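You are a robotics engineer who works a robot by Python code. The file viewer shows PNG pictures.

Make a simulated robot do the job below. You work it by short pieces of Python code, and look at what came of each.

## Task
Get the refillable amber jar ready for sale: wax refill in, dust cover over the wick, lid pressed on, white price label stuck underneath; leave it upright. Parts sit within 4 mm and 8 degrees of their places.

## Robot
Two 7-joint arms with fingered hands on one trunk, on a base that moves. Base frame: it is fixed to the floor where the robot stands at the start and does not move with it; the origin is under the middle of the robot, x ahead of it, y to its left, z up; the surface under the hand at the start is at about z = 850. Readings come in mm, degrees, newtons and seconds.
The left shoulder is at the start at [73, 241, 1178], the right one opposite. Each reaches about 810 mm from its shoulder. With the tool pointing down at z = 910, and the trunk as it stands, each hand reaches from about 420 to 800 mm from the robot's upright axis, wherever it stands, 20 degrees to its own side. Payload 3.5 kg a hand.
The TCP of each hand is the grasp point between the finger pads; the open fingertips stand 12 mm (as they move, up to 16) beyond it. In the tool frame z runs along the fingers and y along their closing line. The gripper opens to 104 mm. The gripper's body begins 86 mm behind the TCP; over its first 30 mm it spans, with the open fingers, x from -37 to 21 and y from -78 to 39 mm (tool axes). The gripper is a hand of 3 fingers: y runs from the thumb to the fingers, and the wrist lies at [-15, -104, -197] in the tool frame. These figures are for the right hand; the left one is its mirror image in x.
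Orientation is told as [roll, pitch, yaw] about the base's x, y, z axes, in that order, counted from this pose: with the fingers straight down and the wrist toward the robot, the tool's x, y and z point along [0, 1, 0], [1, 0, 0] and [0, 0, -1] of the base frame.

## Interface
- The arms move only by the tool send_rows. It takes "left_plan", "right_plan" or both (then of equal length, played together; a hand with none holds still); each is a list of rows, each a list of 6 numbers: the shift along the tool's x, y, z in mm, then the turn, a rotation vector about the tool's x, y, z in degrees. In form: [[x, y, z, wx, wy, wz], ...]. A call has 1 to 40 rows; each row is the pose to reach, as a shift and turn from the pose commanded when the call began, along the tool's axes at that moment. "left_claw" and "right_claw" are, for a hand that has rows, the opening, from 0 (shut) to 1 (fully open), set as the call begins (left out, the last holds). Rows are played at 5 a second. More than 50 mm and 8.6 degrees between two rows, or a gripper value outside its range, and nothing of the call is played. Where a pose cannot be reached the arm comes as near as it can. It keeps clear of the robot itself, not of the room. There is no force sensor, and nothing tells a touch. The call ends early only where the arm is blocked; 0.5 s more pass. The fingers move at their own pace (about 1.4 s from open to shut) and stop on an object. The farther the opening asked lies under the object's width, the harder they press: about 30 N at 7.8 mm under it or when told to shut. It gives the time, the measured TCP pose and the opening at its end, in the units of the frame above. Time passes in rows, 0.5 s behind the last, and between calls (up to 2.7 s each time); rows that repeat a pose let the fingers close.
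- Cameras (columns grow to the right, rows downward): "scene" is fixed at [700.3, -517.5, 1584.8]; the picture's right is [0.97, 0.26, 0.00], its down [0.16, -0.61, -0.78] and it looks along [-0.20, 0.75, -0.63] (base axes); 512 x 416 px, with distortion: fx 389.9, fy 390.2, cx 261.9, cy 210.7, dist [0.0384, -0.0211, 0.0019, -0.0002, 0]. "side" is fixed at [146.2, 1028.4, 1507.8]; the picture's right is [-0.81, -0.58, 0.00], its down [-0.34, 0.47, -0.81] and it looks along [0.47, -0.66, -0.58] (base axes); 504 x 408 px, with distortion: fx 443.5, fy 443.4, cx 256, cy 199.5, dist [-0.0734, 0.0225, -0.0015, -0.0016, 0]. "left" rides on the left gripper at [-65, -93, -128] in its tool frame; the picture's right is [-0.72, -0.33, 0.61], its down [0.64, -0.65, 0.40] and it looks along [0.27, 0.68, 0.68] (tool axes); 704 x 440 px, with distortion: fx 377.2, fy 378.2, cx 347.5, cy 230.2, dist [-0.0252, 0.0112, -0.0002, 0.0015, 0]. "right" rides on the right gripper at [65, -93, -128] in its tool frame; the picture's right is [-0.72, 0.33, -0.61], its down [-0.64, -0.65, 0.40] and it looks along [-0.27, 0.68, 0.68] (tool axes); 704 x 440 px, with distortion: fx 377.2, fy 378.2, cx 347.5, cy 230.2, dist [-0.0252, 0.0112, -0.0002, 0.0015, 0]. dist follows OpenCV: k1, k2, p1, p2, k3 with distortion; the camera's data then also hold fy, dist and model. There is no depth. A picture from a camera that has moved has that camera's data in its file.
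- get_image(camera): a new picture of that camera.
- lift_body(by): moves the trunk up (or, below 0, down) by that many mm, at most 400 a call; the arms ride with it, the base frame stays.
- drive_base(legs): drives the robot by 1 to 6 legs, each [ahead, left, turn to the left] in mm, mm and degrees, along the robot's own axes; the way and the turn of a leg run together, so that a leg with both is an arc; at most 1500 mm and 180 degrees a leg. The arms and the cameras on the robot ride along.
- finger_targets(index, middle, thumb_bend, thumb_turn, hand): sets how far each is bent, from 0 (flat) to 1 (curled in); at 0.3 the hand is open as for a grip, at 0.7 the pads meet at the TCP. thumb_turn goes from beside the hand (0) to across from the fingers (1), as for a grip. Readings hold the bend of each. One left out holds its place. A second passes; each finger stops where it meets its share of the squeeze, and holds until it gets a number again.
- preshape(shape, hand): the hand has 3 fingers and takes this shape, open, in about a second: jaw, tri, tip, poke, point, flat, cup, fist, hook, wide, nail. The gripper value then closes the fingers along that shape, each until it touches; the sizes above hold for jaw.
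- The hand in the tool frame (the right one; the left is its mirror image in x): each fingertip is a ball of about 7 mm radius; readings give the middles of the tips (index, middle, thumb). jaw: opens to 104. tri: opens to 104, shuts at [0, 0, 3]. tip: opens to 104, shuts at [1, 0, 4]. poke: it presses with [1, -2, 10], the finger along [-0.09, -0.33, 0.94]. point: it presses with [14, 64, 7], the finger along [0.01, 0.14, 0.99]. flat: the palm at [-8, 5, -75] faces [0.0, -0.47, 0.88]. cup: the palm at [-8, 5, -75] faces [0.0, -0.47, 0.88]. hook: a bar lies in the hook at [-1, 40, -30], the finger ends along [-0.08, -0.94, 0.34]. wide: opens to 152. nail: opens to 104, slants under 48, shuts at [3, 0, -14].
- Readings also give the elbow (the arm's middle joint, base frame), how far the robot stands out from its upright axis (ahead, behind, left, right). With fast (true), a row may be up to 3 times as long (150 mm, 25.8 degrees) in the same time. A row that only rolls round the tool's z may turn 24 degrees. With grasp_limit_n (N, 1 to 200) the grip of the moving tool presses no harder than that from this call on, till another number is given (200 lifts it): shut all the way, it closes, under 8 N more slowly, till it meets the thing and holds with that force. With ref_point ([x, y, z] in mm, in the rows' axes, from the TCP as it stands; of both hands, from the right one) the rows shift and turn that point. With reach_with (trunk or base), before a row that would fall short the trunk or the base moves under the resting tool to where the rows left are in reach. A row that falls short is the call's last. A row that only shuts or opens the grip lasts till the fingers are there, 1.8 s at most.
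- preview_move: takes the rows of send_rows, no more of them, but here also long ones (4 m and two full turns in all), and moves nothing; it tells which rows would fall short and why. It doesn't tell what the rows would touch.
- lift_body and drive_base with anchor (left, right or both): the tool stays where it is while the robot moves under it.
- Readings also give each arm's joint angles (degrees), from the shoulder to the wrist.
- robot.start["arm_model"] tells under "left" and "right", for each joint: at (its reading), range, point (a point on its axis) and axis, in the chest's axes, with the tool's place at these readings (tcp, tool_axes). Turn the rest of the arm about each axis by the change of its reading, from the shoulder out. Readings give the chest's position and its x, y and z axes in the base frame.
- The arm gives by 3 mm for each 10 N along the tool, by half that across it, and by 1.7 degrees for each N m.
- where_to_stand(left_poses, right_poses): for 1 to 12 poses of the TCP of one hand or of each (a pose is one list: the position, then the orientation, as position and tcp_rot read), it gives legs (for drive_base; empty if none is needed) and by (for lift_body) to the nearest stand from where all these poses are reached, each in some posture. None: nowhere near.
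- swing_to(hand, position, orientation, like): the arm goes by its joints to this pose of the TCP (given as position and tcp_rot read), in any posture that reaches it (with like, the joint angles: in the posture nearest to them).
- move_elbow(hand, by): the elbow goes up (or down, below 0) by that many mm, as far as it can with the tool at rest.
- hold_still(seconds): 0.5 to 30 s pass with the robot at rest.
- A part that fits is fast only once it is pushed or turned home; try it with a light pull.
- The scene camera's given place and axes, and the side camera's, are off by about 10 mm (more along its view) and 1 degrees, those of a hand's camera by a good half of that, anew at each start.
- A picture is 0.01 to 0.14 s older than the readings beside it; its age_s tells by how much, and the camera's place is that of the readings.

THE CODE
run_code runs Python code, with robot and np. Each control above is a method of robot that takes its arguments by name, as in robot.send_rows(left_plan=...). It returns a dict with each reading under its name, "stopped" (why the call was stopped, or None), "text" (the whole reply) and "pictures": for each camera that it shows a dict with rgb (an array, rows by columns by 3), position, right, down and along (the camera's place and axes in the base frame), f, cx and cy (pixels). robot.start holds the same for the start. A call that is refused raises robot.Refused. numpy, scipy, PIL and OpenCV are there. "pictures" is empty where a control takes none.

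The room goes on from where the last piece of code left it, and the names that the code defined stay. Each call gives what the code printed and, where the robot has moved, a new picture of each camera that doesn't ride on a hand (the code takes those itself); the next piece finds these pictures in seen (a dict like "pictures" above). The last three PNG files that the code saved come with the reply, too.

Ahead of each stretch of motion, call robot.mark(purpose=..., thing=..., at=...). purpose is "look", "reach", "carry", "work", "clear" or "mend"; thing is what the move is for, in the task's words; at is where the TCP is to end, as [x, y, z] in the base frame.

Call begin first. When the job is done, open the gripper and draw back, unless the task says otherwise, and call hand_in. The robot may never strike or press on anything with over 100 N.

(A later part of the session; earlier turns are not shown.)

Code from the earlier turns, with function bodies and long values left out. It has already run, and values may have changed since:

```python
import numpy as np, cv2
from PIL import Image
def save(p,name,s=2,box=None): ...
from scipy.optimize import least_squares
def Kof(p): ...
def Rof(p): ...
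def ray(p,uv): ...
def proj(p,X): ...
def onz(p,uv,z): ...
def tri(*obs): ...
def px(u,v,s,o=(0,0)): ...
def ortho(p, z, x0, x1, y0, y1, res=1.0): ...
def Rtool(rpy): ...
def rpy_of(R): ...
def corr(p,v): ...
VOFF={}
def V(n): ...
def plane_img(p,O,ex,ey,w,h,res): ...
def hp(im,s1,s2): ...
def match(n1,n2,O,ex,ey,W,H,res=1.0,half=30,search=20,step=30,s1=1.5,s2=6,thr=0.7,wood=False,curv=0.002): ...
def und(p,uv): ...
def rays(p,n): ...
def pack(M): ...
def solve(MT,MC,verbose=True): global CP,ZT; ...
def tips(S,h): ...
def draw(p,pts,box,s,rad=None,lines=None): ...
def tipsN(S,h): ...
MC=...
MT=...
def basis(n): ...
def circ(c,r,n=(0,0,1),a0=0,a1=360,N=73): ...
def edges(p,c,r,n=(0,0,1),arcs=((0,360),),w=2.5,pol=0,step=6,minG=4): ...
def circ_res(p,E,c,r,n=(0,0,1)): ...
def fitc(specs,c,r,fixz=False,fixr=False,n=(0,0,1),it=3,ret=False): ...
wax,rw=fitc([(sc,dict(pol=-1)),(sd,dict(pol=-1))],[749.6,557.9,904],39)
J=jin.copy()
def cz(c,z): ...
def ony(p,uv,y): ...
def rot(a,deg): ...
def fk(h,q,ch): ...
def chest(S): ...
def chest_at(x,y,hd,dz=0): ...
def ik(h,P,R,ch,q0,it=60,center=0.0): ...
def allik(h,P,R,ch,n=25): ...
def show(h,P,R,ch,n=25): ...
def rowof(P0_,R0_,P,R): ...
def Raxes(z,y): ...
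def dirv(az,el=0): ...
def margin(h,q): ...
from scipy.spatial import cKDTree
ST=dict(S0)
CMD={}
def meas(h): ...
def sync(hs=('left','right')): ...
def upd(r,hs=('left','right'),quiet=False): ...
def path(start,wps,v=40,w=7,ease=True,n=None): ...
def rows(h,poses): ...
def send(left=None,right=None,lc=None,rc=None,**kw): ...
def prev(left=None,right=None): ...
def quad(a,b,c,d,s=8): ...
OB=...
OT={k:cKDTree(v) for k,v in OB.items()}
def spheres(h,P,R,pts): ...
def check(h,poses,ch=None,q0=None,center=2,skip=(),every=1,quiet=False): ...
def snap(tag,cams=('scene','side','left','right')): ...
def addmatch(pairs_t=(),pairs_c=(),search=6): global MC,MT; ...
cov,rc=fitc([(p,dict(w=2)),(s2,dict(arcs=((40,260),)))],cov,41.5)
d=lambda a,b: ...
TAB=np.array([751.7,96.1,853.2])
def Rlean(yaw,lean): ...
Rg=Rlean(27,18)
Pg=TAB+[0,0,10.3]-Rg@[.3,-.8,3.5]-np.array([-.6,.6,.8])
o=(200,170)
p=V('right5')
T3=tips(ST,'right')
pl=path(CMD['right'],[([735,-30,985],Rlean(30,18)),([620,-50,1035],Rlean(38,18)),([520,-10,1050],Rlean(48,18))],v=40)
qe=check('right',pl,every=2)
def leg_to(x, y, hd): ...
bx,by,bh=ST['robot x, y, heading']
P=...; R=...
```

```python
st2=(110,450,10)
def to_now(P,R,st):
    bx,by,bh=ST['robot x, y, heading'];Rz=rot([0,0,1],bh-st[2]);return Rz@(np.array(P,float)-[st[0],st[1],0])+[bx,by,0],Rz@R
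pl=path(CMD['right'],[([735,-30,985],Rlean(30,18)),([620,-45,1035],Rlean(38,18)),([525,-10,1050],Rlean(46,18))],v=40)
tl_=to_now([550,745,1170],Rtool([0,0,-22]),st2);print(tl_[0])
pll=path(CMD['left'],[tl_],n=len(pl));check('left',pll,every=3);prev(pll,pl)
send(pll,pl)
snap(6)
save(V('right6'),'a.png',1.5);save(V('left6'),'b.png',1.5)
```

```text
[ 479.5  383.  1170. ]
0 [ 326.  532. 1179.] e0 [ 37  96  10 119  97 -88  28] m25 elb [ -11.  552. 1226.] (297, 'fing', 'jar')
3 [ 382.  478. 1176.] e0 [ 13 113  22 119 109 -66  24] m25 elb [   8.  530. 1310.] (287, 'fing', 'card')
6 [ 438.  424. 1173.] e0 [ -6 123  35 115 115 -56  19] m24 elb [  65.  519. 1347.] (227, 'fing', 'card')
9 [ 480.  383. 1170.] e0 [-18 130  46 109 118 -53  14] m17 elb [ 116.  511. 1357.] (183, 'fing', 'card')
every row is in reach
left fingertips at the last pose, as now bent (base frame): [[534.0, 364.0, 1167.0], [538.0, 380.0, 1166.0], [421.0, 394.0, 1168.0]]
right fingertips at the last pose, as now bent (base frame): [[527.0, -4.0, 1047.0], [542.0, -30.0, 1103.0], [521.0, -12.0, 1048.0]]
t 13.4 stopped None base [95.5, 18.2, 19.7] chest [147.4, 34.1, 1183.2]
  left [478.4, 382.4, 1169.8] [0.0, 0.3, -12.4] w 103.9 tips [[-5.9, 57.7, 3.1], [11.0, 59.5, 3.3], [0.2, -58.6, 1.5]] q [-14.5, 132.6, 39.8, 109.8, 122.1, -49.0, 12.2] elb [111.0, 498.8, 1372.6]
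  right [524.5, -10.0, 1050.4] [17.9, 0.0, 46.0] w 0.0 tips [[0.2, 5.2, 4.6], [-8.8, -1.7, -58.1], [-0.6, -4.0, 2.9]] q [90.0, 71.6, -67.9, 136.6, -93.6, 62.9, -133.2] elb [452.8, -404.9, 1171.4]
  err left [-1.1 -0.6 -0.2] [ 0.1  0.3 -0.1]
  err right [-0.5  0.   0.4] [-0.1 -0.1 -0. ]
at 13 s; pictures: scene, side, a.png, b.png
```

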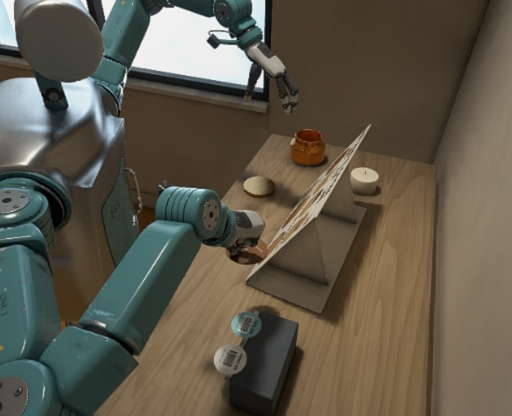

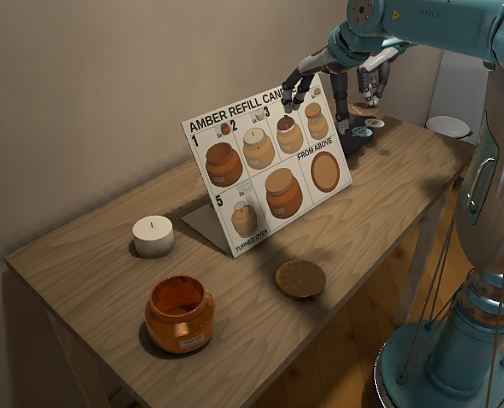

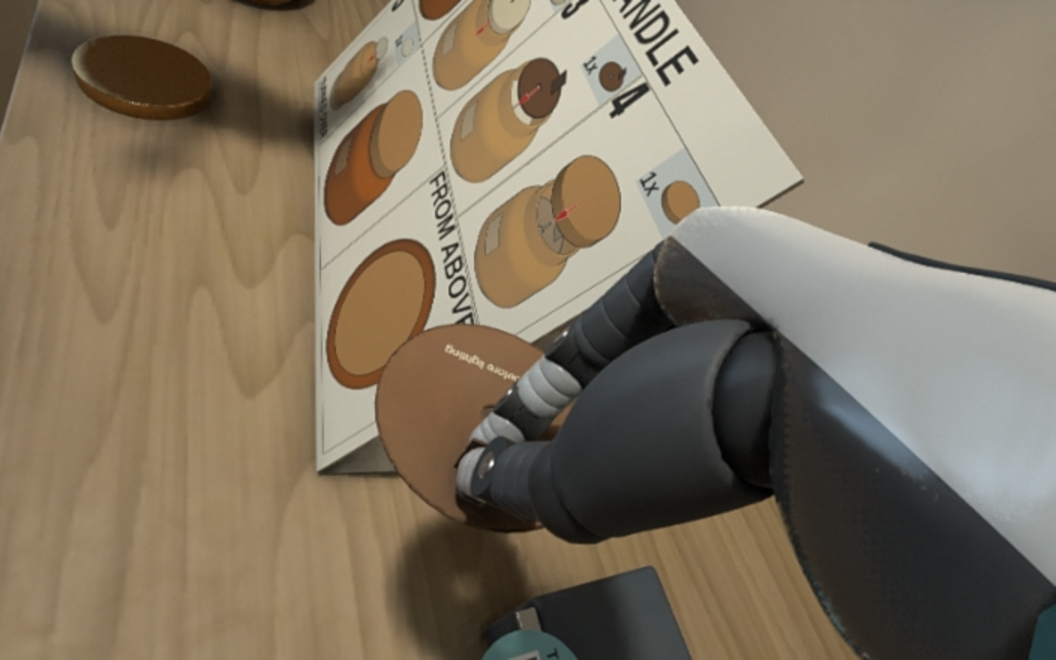

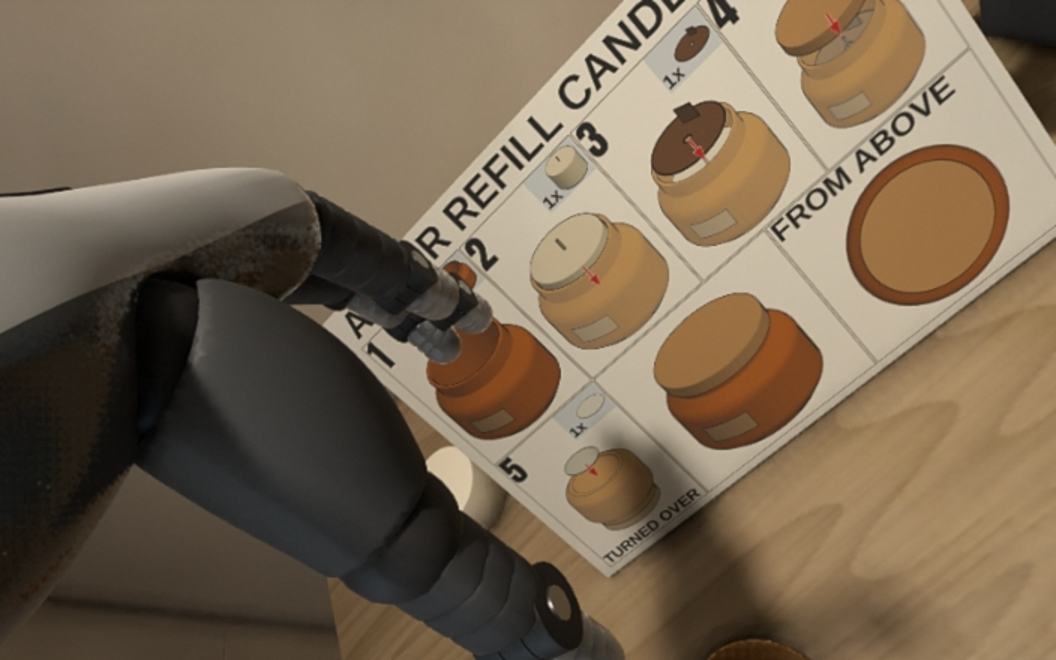

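```python
robot.mark(purpose='reach',thing='wax refill',at=[749,557,902])
r=upd(robot.drive_base(legs=[leg_to(110,450,10)]));sync();print(r['stands out'])
snap(7)
save(V('right7'),'a.png',1.5);save(V('left7'),'b.png',2)
```

```text
t 16.4 stopped None base [102.7, 447.6, 10.8] chest [159.4, 462.0, 1182.4]
  left [540.2, 752.9, 1169.3] [0.1, 0.2, -21.3] w 103.9 tips [[-5.9, 57.7, 3.1], [11.0, 59.5, 3.3], [0.2, -58.6, 1.5]] q [-14.4, 132.6, 39.8, 109.9, 122.1, -49.0, 12.2] elb [197.3, 927.8, 1371.5]
  right [525.2, 358.0, 1051.1] [17.9, 0.1, 37.2] w 0.0 tips [[0.2, 5.2, 4.6], [-8.8, -1.7, -58.1], [-0.3, -4.3, 2.3]] q [90.0, 71.7, -67.9, 136.5, -93.6, 62.8, -133.3] elb [395.8, -21.2, 1172.5]
[556.0, 240.0, 528.0, 584.0]
at 16 s; pictures: scene, side, a.png, b.png
```

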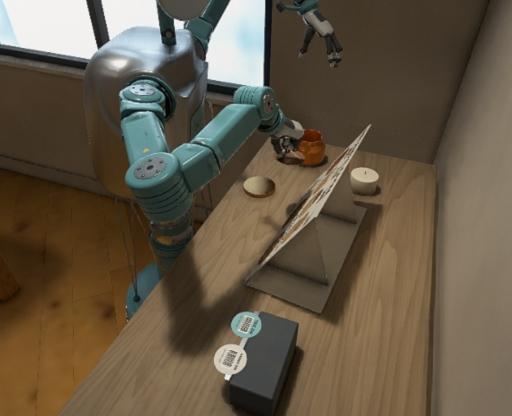

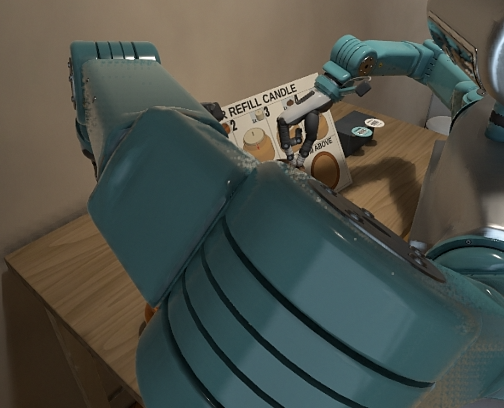

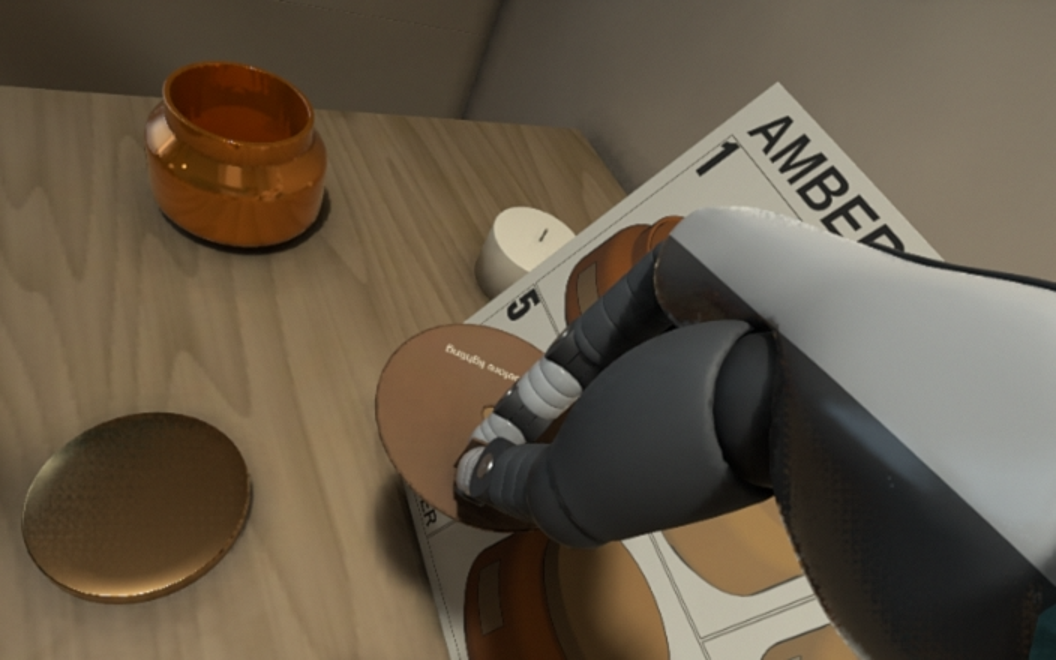

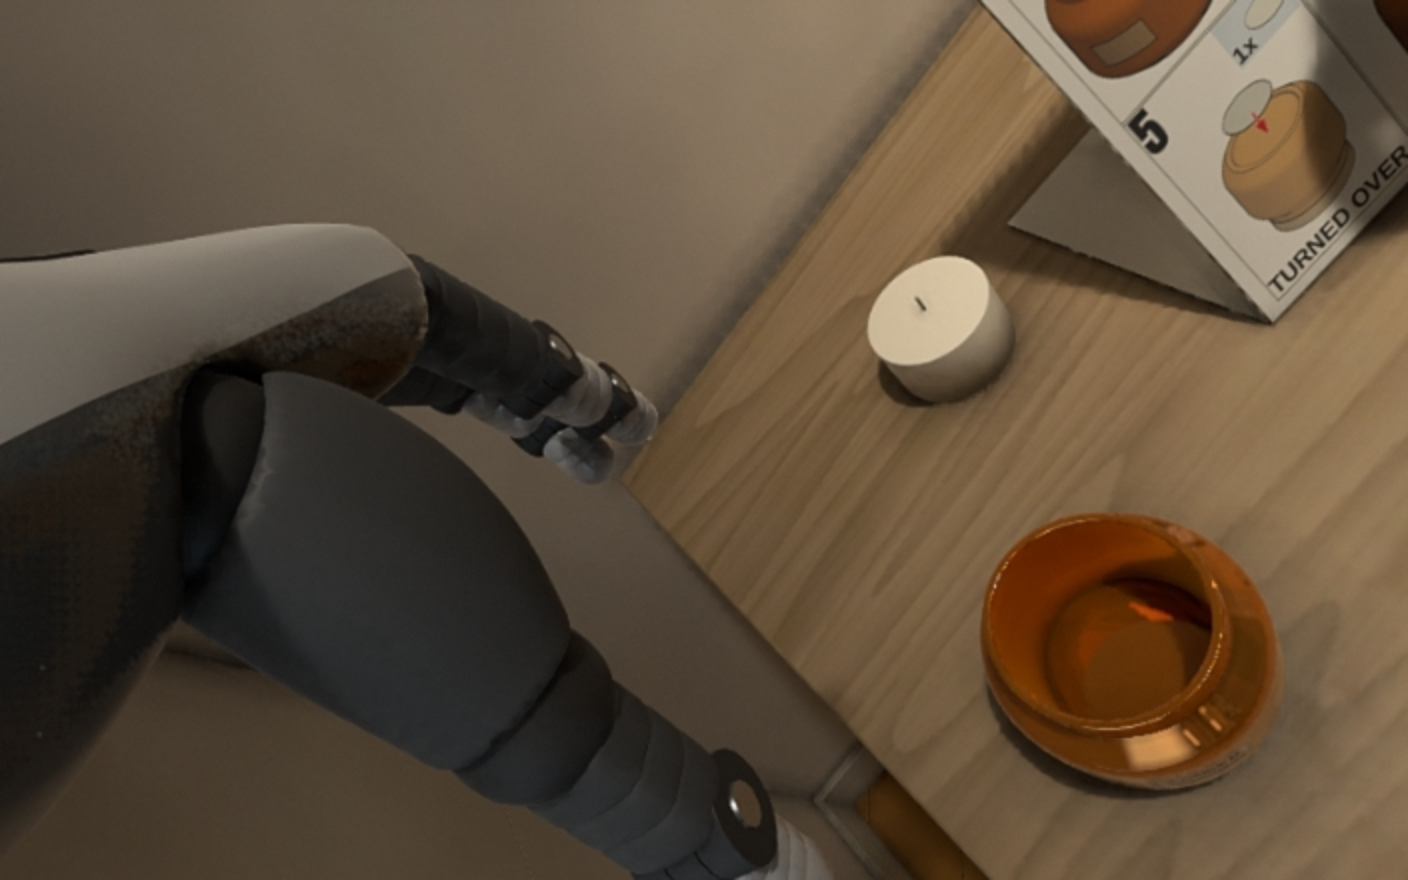

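```python
addmatch([('scene0','left7'),('side0','left7'),('scene0','right7'),('side0','right7'),('left7','right7'),('scene0','left6'),('side0','left6'),('scene0','right6'),('side0','right6'),('left6','right6'),('scene0','right3'),('scene0','right5')],[('side0','left6'),('left6','right6'),('left6','left7'),('left0','left6'),('right1','left6'),('left6','right7')])
solve(MT,MC)
for n in VOFF: print(n,np.round(VOFF[n],2).tolist())
sc,sd,L,Rr=V('scene0'),V('side0'),V('left7'),V('right7')
wax,rw=fitc([(sc,dict(pol=-1)),(sd,dict(pol=-1)),(L,dict(pol=-1,w=4))],wax,41.5)
fitc([(L,dict(pol=-1,w=4))],wax,41.5,fixz=True)
ln=[circ(J,43.5),circ(J,47.5),circ(cz(J,862),43.5),circ(cz(J,905),60),circ(cz(J,868),60)]
Image.fromarray(draw(L,None,(470,240,660,410),7,lines=ln)).save('a.png')
Image.fromarray(draw(Rr,None,(80,25,240,180),7,lines=ln)).save('b.png')
```

```text
card side0 left6 134 [-0.8 -2.1 -0.7]
card left6 right6 92 [ 0.7 -2.5  1.9]
card left6 left7 12 [ 0.2  2.3 -0.4]
card left0 left6 112 [-0.6 -1.1 -0.7]
card right1 left6 126 [-0.8 -0.6 -1.2]
card left6 right7 9 [0.8 2.2 0.7]
table scene0 left7 61 [-0.2  2.4  0. ]
table side0 left7 146 [-0.3  2.1  0. ]
table scene0 right7 42 [0.3 1.  0. ]
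table side0 right7 88 [0.2 0.6 0. ]
table left7 right7 75 [ 0.5 -1.1  0. ]
table scene0 left6 19 [-0.8 -0.5  0. ]
table side0 left6 19 [-0.9 -0.7  0. ]
table scene0 right6 86 [ 0.4 -0.3  0. ]
table side0 right6 70 [ 0.3 -0.3  0. ]
table left6 right6 22 [1.2 0.3 0. ]
table scene0 right3 27 [-2.2 -3.   0. ]
table scene0 right5 49 [ 1.  -0.3  0. ]
scene [5.97, 6.55, 19.04, 0.24, 0.35, -1.3] +- [1.11, 0.84, 1.28, 0.03, 0.06, 0.05]
side [0.18, 0.15, 11.35, -0.22, 0.03, -0.62] +- [1.24, 0.78, 1.39, 0.04, 0.06, 0.04]
left [7.76, 6.92, 4.95, 0.79, -0.63, -0.54] +- [0.77, 0.59, 0.72, 0.08, 0.08, 0.08]
right [4.67, -1.14, 0.35, -0.04, 0.36, -0.89] +- [0.52, 0.57, 0.64, 0.07, 0.08, 0.07]
ZT 850.3753480983448 0.7629263506502483 med 0.10319221686233454
left0 [1.57, 0.3, 0.06, -0.0, 0.0, 0.03]
right0 [0.02, 0.02, 0.41, -0.01, 0.06, -0.01]
left1 [-0.06, -0.1, -0.04, 0.02, -0.06, 0.02]
right1 [0.69, -1.24, 0.08, 0.01, -0.04, -0.01]
right2 [-0.09, 0.22, -0.89, 0.02, 0.01, -0.01]
right3 [-0.04, -0.41, -0.13, 0.23, 0.02, 0.0]
right5 [-0.01, 0.28, -0.06, -0.03, -0.02, -0.03]
left6 [-0.3, 0.16, -0.39, -0.02, -0.06, -0.12]
right6 [0.03, 0.42, 0.24, -0.02, -0.0, -0.02]
left7 [0.08, -0.31, 0.48, 0.02, 0.1, -0.0]
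right7 [-0.26, -0.18, -0.05, -0.07, 0.0, 0.06]
c [749.4 558.6 903.7] r 41.55 n [60, 60, 60] med 0.05
c [749.5 558.7 903.7] r 41.57 n [60] med 0.04
at 16 s; pictures: a.png, b.png
```

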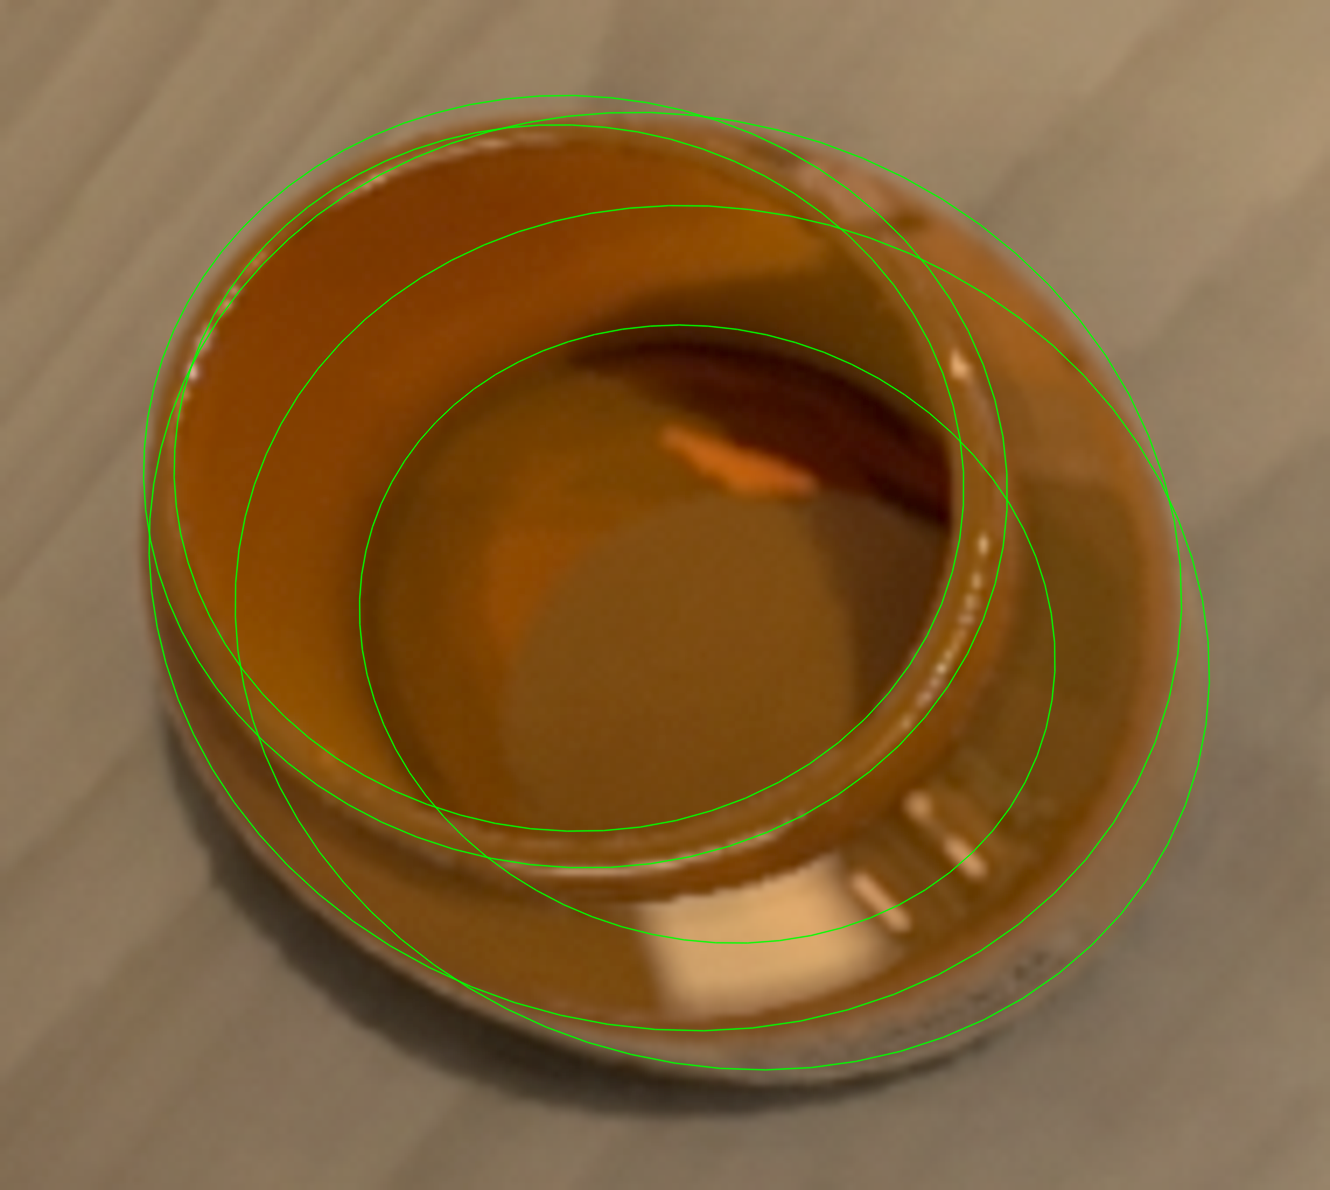

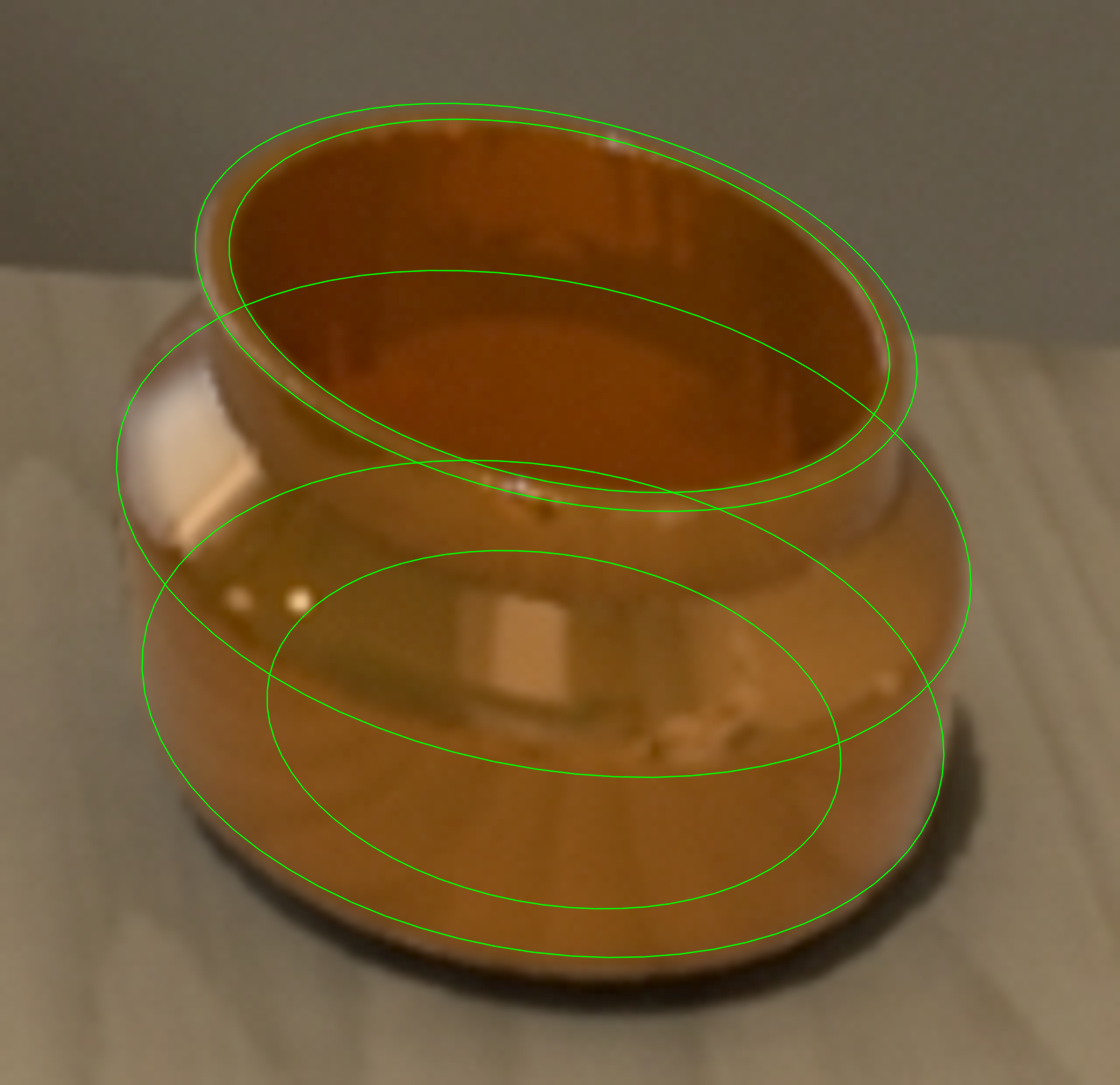

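```python
def fitmulti(specs,c,rs,it=4,n=(0,0,1)):
    c=np.array(c,float);rs=np.array(rs,float)
    for k in range(it):
        Es=[(p,i,dz,edges(p,c+[0,0,dz],rs[i],n,**kw)) for p,i,dz,kw in specs];Es=[e for e in Es if len(e[3])]
        s=least_squares(lambda x:np.concatenate([circ_res(p,E,x[:3]+[0,0,dz],x[3+i],n) for p,i,dz,E in Es]),np.r_[c,rs],loss='cauchy',f_scale=.4);c,rs=s.x[:3],s.x[3:]
    print(np.round(c,2).tolist(),np.round(rs,2).tolist(),[len(e[3]) for e in Es],'med %.2f'%np.median(np.abs(s.fun)));return c,rs
J,rs=fitmulti([(Rr,0,0,dict(pol=1,w=2)),(sd,0,0,dict(pol=1,w=1.2)),(sc,0,0,dict(pol=1,w=1)),(L,0,0,dict(pol=1,w=2,arcs=((180,250),))),(L,1,0,dict(pol=1,w=2.5,arcs=((-50,50),)))],[548,685.5,940.5],[43.5,47])
# body silhouettes give the axis too
def sil(p,c,r,z0,z1,side):
    d=c[:2]-p['position'][:2];D=np.linalg.norm(d);a=np.arctan2(d[1],d[0])+side*(np.pi/2+np.arcsin(r/D))
    return np.array([[c[0]+r*np.cos(a),c[1]+r*np.sin(a),z] for z in(z0,z1)])
ln=[circ(J,rs[0]),circ(J,rs[1])]
Image.fromarray(draw(L,None,(470,240,660,410),6,lines=ln+[sil(L,J,60,868,902,s) for s in(1,-1)])).save('a.png')
Image.fromarray(draw(Rr,None,(80,25,240,180),6,lines=ln+[sil(Rr,J,60,868,902,s) for s in(1,-1)])).save('b.png')
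Rw=Rtool([0,0,-32])
pl=path(CMD['left'],[([715,600,1010],Rw),([745,565,945],Rw)])
check('left',pl,every=2);prev(pl+[(np.array([749,558,900.]),Rw)])
```

```text
[548.19, 685.44, 940.65] [42.84, 46.63] [58, 60, 53, 11, 15] med 0.22
0 [ 555.  741. 1162.] e0 [-19 135  43 108 121 -48  13] m12 elb [ 216.  923. 1370.] (112, 'upper', 'lwall')
2 [ 607.  699. 1129.] e0 [-33 143  50 100 119 -44  12] m4 elb [ 280.  899. 1357.] (130, 'upper', 'lwall')
4 [ 654.  659. 1088.] e23 [-48 146  61  90 111 -44  13] m1 elb [ 330.  890. 1313.] (134, 'upper', 'lwall')
6 [ 695.  621. 1039.] e82 [-65 146  74  81  98 -48  14] m1 elb [ 358.  893. 1249.] (116, 'fing', 'card')
8 [729. 584. 984.] e172 [-65 146  70  76  96 -41  16] m1 elb [ 359.  894. 1246.] (94, 'palm', 'card')
10 [745. 565. 945.] e222 [-65 146  66  74  94 -36  20] m1 elb [ 359.  894. 1244.] (86, 'cam', 'card')
left hand would fall short: row 6, 7, 8, 9, 10, 11, 12 (row 6: joint 1, 2 at its end (1 is at the shoulder); short by 23.0 mm and 1.0 degrees; another posture of the arm reaches the last pose; with reach_with the robot looks for a place from which the rows are in reach)
left fingertips at the last pose, as now bent (base frame): [[795.0, 522.0, 897.0], [805.0, 536.0, 896.0], [699.0, 589.0, 898.0]]
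at 16 s; pictures: scene, side, a.png, b.png
```

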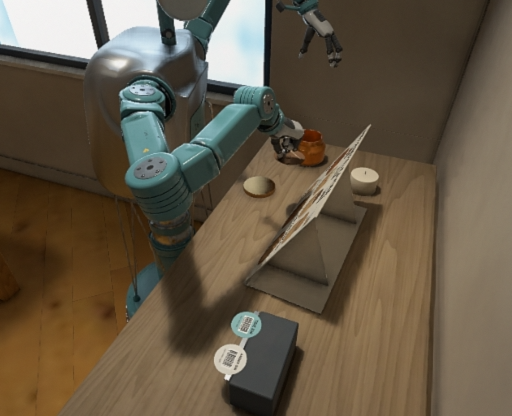

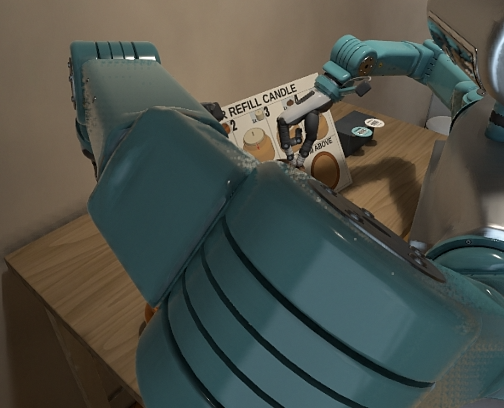

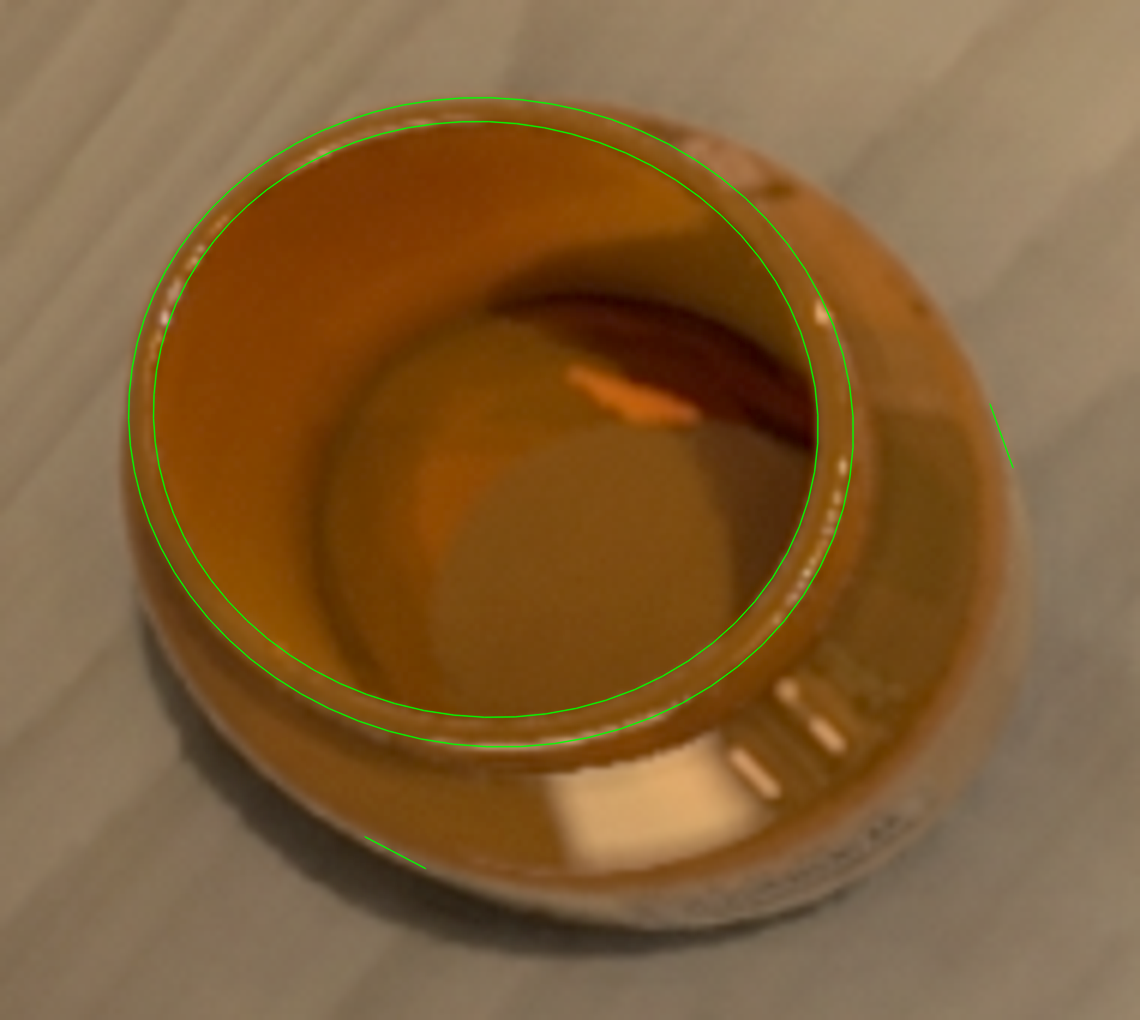

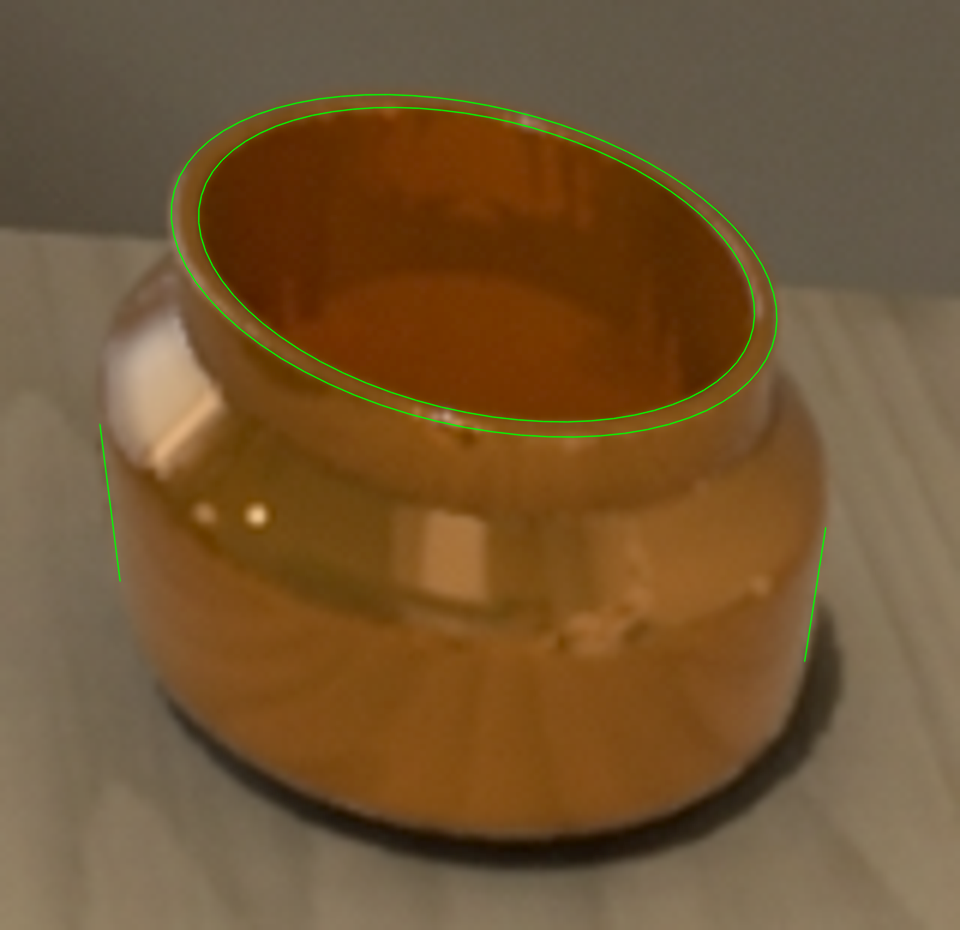

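```python
def checkq(h,q0,q1,n=11,ch=None):
    ch=ch or chest(ST)
    for t in np.linspace(0,1,n):
        q=np.array(q0)*(1-t)+np.array(q1)*t;P,R,_,_=fk(h,q,ch);print('rpy',np.round(rpy_of(R)),end=' ');check(h,[(P,R)],ch,q,center=0)
q0=np.array(ST['left_joint angles'])
for tgt,qs in [([640,690,1060],[80,45,-60,95,85,-65,25]),([600,720,1100],[80,60,-50,105,85,-75,25])]:
    q1,e,pts=ik('left',np.array(tgt,float),Rtool([0,0,-28]),chest(ST),qs,40);print(q1,e);checkq('left',q0,q1)
```

```text
[ 91.2  38.8 -65.   96.   76.1 -75.3  15.9] 0.00044358579773937367
rpy [  0.   0. -21.] 0 [ 540.  753. 1169.] e0 [-14 133  40 110 122 -49  12] m14 elb [ 197.  928. 1371.] (108, 'upper', 'lwall')
rpy [ -1.  -4. -11.] 0 [ 530.  840. 1184.] e0 [ -4 123  29 109 117 -52  13] m24 elb [ 149.  954. 1347.] (87, 'upper', 'lwall')
rpy [-4. -7. -2.] 0 [ 512.  907. 1178.] e0 [  7 114  19 107 113 -54  13] m33 elb [ 113.  975. 1309.] (69, 'upper', 'lwall')
rpy [-9. -8.  4.] 0 [ 498.  948. 1154.] e0 [ 17 104   8 106 108 -57  13] m38 elb [  95.  991. 1262.] (44, 'wrist', 'lwall')
rpy [-14.  -7.   7.] 0 [ 498.  963. 1119.] e0 [ 28  95  -2 104 104 -60  14] m40 elb [  96. 1001. 1213.] (19, 'fore', 'lwall')
rpy [-18.  -6.   6.] 0 [ 512.  952. 1084.] e0 [ 38  86 -13 103  99 -62  14] m41 elb [ 116. 1004. 1168.] (12, 'fore', 'lwall')
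rpy [-21.  -5.   2.] 0 [ 539.  917. 1056.] e0 [ 49  76 -23 102  94 -65  14] m42 elb [ 152. 1001. 1134.] (28, 'wrist', 'lwall')
rpy [-21.  -4.  -4.] 0 [ 571.  867. 1041.] e0 [ 60  67 -34 100  90 -67  15] m44 elb [ 199.  991. 1114.] (45, 'upper', 'lwall')
rpy [-17.  -3. -12.] 0 [ 600.  807. 1038.] e0 [ 70  58 -44  99  85 -70  15] m45 elb [ 252.  973. 1113.] (58, 'upper', 'lwall')
rpy [-10.  -2. -21.] 0 [ 624.  745. 1046.] e0 [ 81  48 -55  97  81 -73  16] m42 elb [ 304.  947. 1128.] (79, 'upper', 'lwall')
rpy [  0.  -0. -28.] 0 [ 640.  690. 1060.] e0 [ 91  39 -65  96  76 -75  16] m40 elb [ 349.  915. 1160.] (107, 'upper', 'lwall')
[ 89.5  44.3 -54.7 102.9  79.2 -84.1  15.5] 0.0006098256519363196
rpy [  0.   0. -21.] 0 [ 540.  753. 1169.] e0 [-14 133  40 110 122 -49  12] m14 elb [ 197.  928. 1371.] (108, 'upper', 'lwall')
rpy [  0.  -3. -12.] 0 [ 526.  832. 1184.] e0 [ -4 124  30 109 118 -53  13] m23 elb [ 150.  952. 1349.] (88, 'upper', 'lwall')
rpy [-3. -5. -4.] 0 [ 506.  893. 1183.] e0 [  6 115  21 108 114 -56  13] m32 elb [ 114.  972. 1315.] (72, 'upper', 'lwall')
rpy [-7. -6.  1.] 0 [ 490.  932. 1165.] e0 [ 17 106  11 108 109 -60  13] m36 elb [  94.  988. 1271.] (59, 'upper', 'lwall')
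rpy [-11.  -6.   3.] 0 [ 485.  947. 1138.] e0 [ 27  97   2 107 105 -63  14] m37 elb [  92.  998. 1226.] (37, 'fore', 'lwall')
rpy [-15.  -6.   3.] 0 [ 493.  941. 1110.] e0 [ 38  88  -7 106 101 -67  14] m38 elb [ 108. 1004. 1183.] (29, 'wrist', 'lwall')
rpy [-17.  -5.  -1.] 0 [ 513.  915. 1088.] e0 [ 48  80 -17 106  96 -70  14] m38 elb [ 139. 1003. 1148.] (37, 'wrist', 'lwall')
rpy [-17.  -4.  -6.] 0 [ 538.  874. 1076.] e0 [ 58  71 -26 105  92 -74  14] m39 elb [ 181.  997. 1127.] (41, 'upper', 'lwall')
rpy [-15.  -3. -14.] 0 [ 564.  824. 1075.] e0 [ 69  62 -36 104  88 -77  15] m38 elb [ 231.  983. 1122.] (50, 'upper', 'lwall')
rpy [ -9.  -2. -21.] 0 [ 585.  771. 1084.] e0 [ 79  53 -45 104  84 -81  15] m34 elb [ 281.  963. 1133.] (65, 'upper', 'lwall')
rpy [  0.  -0. -28.] 0 [ 600.  720. 1100.] e0 [ 89  44 -55 103  79 -84  15] m31 elb [ 326.  936. 1159.] (88, 'upper', 'lwall')
at 16 s; pictures: none, as the robot has not moved
```

```python
print(onz(L,px(858,803,2),0),onz(L,px(885,775,2),0),onz(L,px(985,878,2),0))
def selfmotion(h,q,dz,ch=None,verbose=True):
    ch=ch or chest(ST);q=np.array(q,float);P,R,pts,ax=fk(h,q,ch);z0=pts[3][2]
    for k in range(400):
        p,Rc,pts,ax=fk(h,q,ch);Jm=np.vstack([np.cross(ax,p-pts).T,200*ax.T]);nv=np.linalg.svd(Jm)[2][-1]
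        g=fk(h,q+nv,ch)[2][3][2]-pts[3][2];q=q+nv*np.sign(g*dz)*2;q,e,pts=ik(h,P,R,ch,q,5)
        done=abs(pts[3][2]-z0)>=abs(dz) or margin(h,q)<2
        if verbose and(k%8==0 or done):check(h,[(P,R)],ch,q,center=0)
        if done:break
    return q
qq=selfmotion('left',q0,-170)
check('left',pl+[(np.array([749,558,900.]),Rw)],q0=qq,center=0,every=2)
```

```text
[1018.2 1054.6    0. ] [1006.6  986.7    0. ] [792.7 999.9   0. ]
0 [ 540.  753. 1169.] e0 [-15 132  41 110 121 -50  13] m15 elb [ 198.  930. 1368.] (106, 'upper', 'lwall')
0 [ 540.  753. 1169.] e0 [-22 128  51 110 115 -56  17] m19 elb [ 208.  945. 1345.] (90, 'upper', 'lwall')
0 [ 540.  753. 1169.] e0 [-30 125  62 110 110 -61  19] m22 elb [ 218.  956. 1322.] (79, 'upper', 'lwall')
0 [ 540.  753. 1169.] e0 [-39 123  73 110 105 -66  21] m24 elb [ 228.  964. 1300.] (70, 'upper', 'lwall')
0 [ 540.  753. 1169.] e0 [-48 122  85 110 101 -72  22] m18 elb [ 239.  968. 1279.] (65, 'upper', 'lwall')
0 [ 540.  753. 1169.] e0 [-57 122  96 110  98 -77  23] m9 elb [ 250.  970. 1259.] (61, 'upper', 'lwall')
0 [ 540.  753. 1169.] e0 [-65 123 106 110  95 -81  24] m1 elb [ 261.  970. 1241.] (61, 'upper', 'lwall')
0 [ 555.  741. 1162.] e0 [-65 125 104 108  94 -79  23] m1 elb [ 274.  963. 1242.] (66, 'upper', 'lwall')
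2 [ 607.  699. 1129.] e0 [-65 135  95 100  92 -70  20] m1 elb [ 316.  934. 1248.] (92, 'upper', 'lwall')
4 [ 654.  659. 1088.] e0 [-65 145  86  90  94 -60  17] m1 elb [ 354.  897. 1252.] (124, 'upper', 'lwall')
6 [ 695.  621. 1039.] e83 [-65 146  77  81  96 -50  14] m1 elb [ 358.  893. 1249.] (116, 'fing', 'card')
8 [729. 584. 984.] e172 [-65 146  70  76  96 -41  16] m1 elb [ 359.  894. 1246.] (94, 'palm', 'card')
10 [745. 565. 945.] e222 [-65 146  66  74  94 -36  20] m1 elb [ 359.  894. 1244.] (86, 'cam', 'card')
11 [749. 558. 900.] e254 [-65 146  61  74  90 -30  24] m1 elb [ 359.  895. 1242.] (54, 'fing', 'table')
at 16 s; pictures: none, as the robot has not moved
```

```python
OB['lwall']=quad([-300,1174,800],[1018,1055,800],[1018,1055,1600],[-300,1174,1600],20);OT['lwall']=cKDTree(OB['lwall'])
ch=chest(ST)
def evalswing(h,q0,q1,n=15):
    Pa=fk(h,q0,ch)[0];Pb=fk(h,q1,ch)[0];dev=0;cl=1e9;zmin=1e9
    for t in np.linspace(0,1,n):
        P,R,pts,_=fk(h,q0*(1-t)+q1*t,ch);u=np.clip((P-Pa)@(Pb-Pa)/((Pb-Pa)@(Pb-Pa)),0,1);dev=max(dev,np.linalg.norm(P-Pa-u*(Pb-Pa)));zmin=min(zmin,P[2])
        sp=sum(spheres(h,P,R,pts).values(),[]);C=np.array([s[0] for s in sp]);rr=np.array([s[1] for s in sp])
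        cl=min(cl,min((t_.query(C)[0]-rr).min() for t_ in OT.values()))
    return dev,cl,min(Pa[2],Pb[2])-zmin
out=[]
for tgt in([560,740,1120],[580,720,1100],[600,700,1080],[560,720,1060],[600,740,1060],[640,680,1050]):
  for yaw in(-20,-32):
    for qs in([50,50,-20,110,85,-90,15],[70,55,-40,110,85,-75,25],[90,55,-65,110,85,-65,25],[110,55,-90,110,85,-55,25]):
        q1,e,pts=ik('left',np.array(tgt,float),Rtool([0,0,yaw]),ch,qs,40)
        if e<1: out.append((evalswing('left',q0,q1),tgt,yaw,q1))
for o_ in sorted(out,key=lambda k:k[0][0])[:24]: print(np.round(o_[0]),o_[1],o_[2],np.round(o_[3]))
```

```text
[188.  70.  14.] [560, 740, 1120] -20 [119.  57. -88. 112.  91. -70.  28.]
[188.  71.   0.] [560, 720, 1060] -32 [111.  57. -91. 114.  90. -61.  17.]
[188.  71.   1.] [560, 720, 1060] -20 [113.  56. -92. 118.  82. -64.  35.]
[189.  69.  11.] [560, 740, 1120] -32 [117.  57. -87. 108.  99. -68.  11.]
[189.  71.  20.] [560, 740, 1120] -20 [101.  54. -65. 112.  84. -81.  28.]
[190.  72.   4.] [560, 720, 1060] -32 [ 93.  55. -67. 114.  84. -72.  16.]
[190.  71.  11.] [580, 720, 1100] -20 [116.  52. -90. 110.  87. -67.  31.]
[190.  71.  17.] [560, 740, 1120] -32 [ 99.  55. -64. 108.  91. -79.  12.]
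[191.  66.   9.] [580, 720, 1100] -32 [115.  53. -89. 106.  96. -65.  13.]
[191.  72.   7.] [560, 720, 1060] -20 [ 94.  55. -69. 118.  76. -75.  33.]
[192.  72.  27.] [560, 740, 1120] -20 [ 86.  48. -46. 112.  78. -93.  26.]
[192.  74.  11.] [560, 720, 1060] -32 [ 77.  49. -47. 114.  78. -84.  14.]
[192.  73.  24.] [560, 740, 1120] -32 [ 85.  48. -44. 108.  84. -91.  12.]
[194.  72.  19.] [580, 720, 1100] -20 [ 99.  50. -68. 110.  80. -79.  29.]
[194.  73.  15.] [560, 720, 1060] -20 [ 79.  49. -49. 118.  71. -86.  29.]
[194.  69.  10.] [600, 700, 1080] -20 [114.  48. -91. 108.  84. -65.  33.]
[194.  70.  16.] [580, 720, 1100] -32 [ 98.  50. -66. 106.  88. -77.  14.]
[195.  61.   7.] [600, 700, 1080] -32 [112.  48. -90. 104.  92. -62.  15.]
[197.  74.  36.] [560, 740, 1120] -20 [  78.   41.  -33.  112.   71. -103.   23.]
[198.  74.  32.] [560, 740, 1120] -32 [  77.   40.  -30.  108.   77. -101.   10.]
[198.  72.  24.] [580, 720, 1100] -32 [ 84.  44. -47. 106.  80. -88.  12.]
[198.  73.  28.] [580, 720, 1100] -20 [ 85.  44. -49. 110.  73. -90.  27.]
[200.  75.  20.] [560, 720, 1060] -32 [ 68.  41. -32. 114.  71. -95.  11.]
[200.  73.  19.] [600, 700, 1080] -20 [ 97.  46. -70. 108.  76. -77.  31.]
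at 16 s; pictures: none, as the robot has not moved
```

```python
r=upd(robot.swing_to(hand='left',position=[565,718,1060],orientation=[0,0,-32],like=[93,55,-67,114,84,-72,16]));CMD['left']=(np.array([565,718,1060.]),Rtool([0,0,-32]))
snap(8)
pl=path(CMD['left'],[([690,610,990],Rw),([742,563,942],Rw)])
check('left',pl+[(np.array([749,558,900.]),Rw)],every=1,skip=[('fing','table')]);prev(pl+[(np.array([749,558,900.]),Rw)])
save(V('left8'),'a.png',2)
```

```text
t 20.1 stopped None base [102.7, 448.0, 10.8] chest [160.4, 460.9, 1185.0]
  left [565.1, 717.9, 1061.0] [0.2, 0.0, -32.1] w 103.9 tips [[-5.9, 57.7, 3.1], [11.0, 59.5, 3.3], [0.2, -58.6, 1.5]] q [89.2, 53.2, -63.4, 113.0, 82.2, -74.2, 15.8] elb [288.6, 961.6, 1161.6]
  right [525.1, 358.0, 1051.0] [17.9, 0.1, 37.2] w 0.0 tips [[0.2, 5.2, 4.6], [-8.8, -1.7, -58.1], [-0.3, -4.3, 2.3]] q [89.8, 71.7, -68.0, 136.5, -93.8, 62.7, -133.3] elb [393.2, -21.6, 1174.1]
0 [ 581.  705. 1054.] e0 [ 89  50 -65 110  80 -73  16] m34 elb [ 304.  951. 1160.] (110, 'upper', 'lwall')
1 [ 609.  681. 1041.] e0 [ 89  43 -67 105  77 -72  17] m39 elb [ 331.  930. 1155.] (107, 'fing', 'jar')
2 [ 636.  657. 1026.] e0 [ 89  37 -69  98  74 -70  16] m45 elb [ 355.  906. 1149.] (92, 'fing', 'jar')
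3 [ 662.  634. 1009.] e0 [ 88  31 -71  91  72 -68  15] m47 elb [ 376.  881. 1143.] (84, 'fing', 'jar')
4 [688. 612. 991.] e0 [ 88  25 -72  83  70 -66  14] m48 elb [ 393.  852. 1137.] (89, 'fing', 'jar')
5 [713. 589. 971.] e0 [ 87  18 -73  73  69 -63  11] m41 elb [ 408.  821. 1131.] (96, 'palm', 'card')
6 [734. 570. 950.] e0 [ 86  12 -74  64  68 -60   7] m35 elb [ 419.  789. 1125.] (86, 'palm', 'card')
7 [742. 563. 942.] e0 [ 85   9 -74  59  68 -58   6] m32 elb [ 422.  776. 1122.] (85, 'palm', 'card')
8 [749. 558. 900.] e0 [ 82   6 -74  53  67 -54   2] m29 elb [ 422.  758. 1104.] (64, 'cam', 'card')
every row is in reach
left fingertips at the last pose, as now bent (base frame): [[795.0, 522.0, 897.0], [805.0, 536.0, 896.0], [699.0, 589.0, 898.0]]
at 20 s; pictures: scene, side, a.png
```

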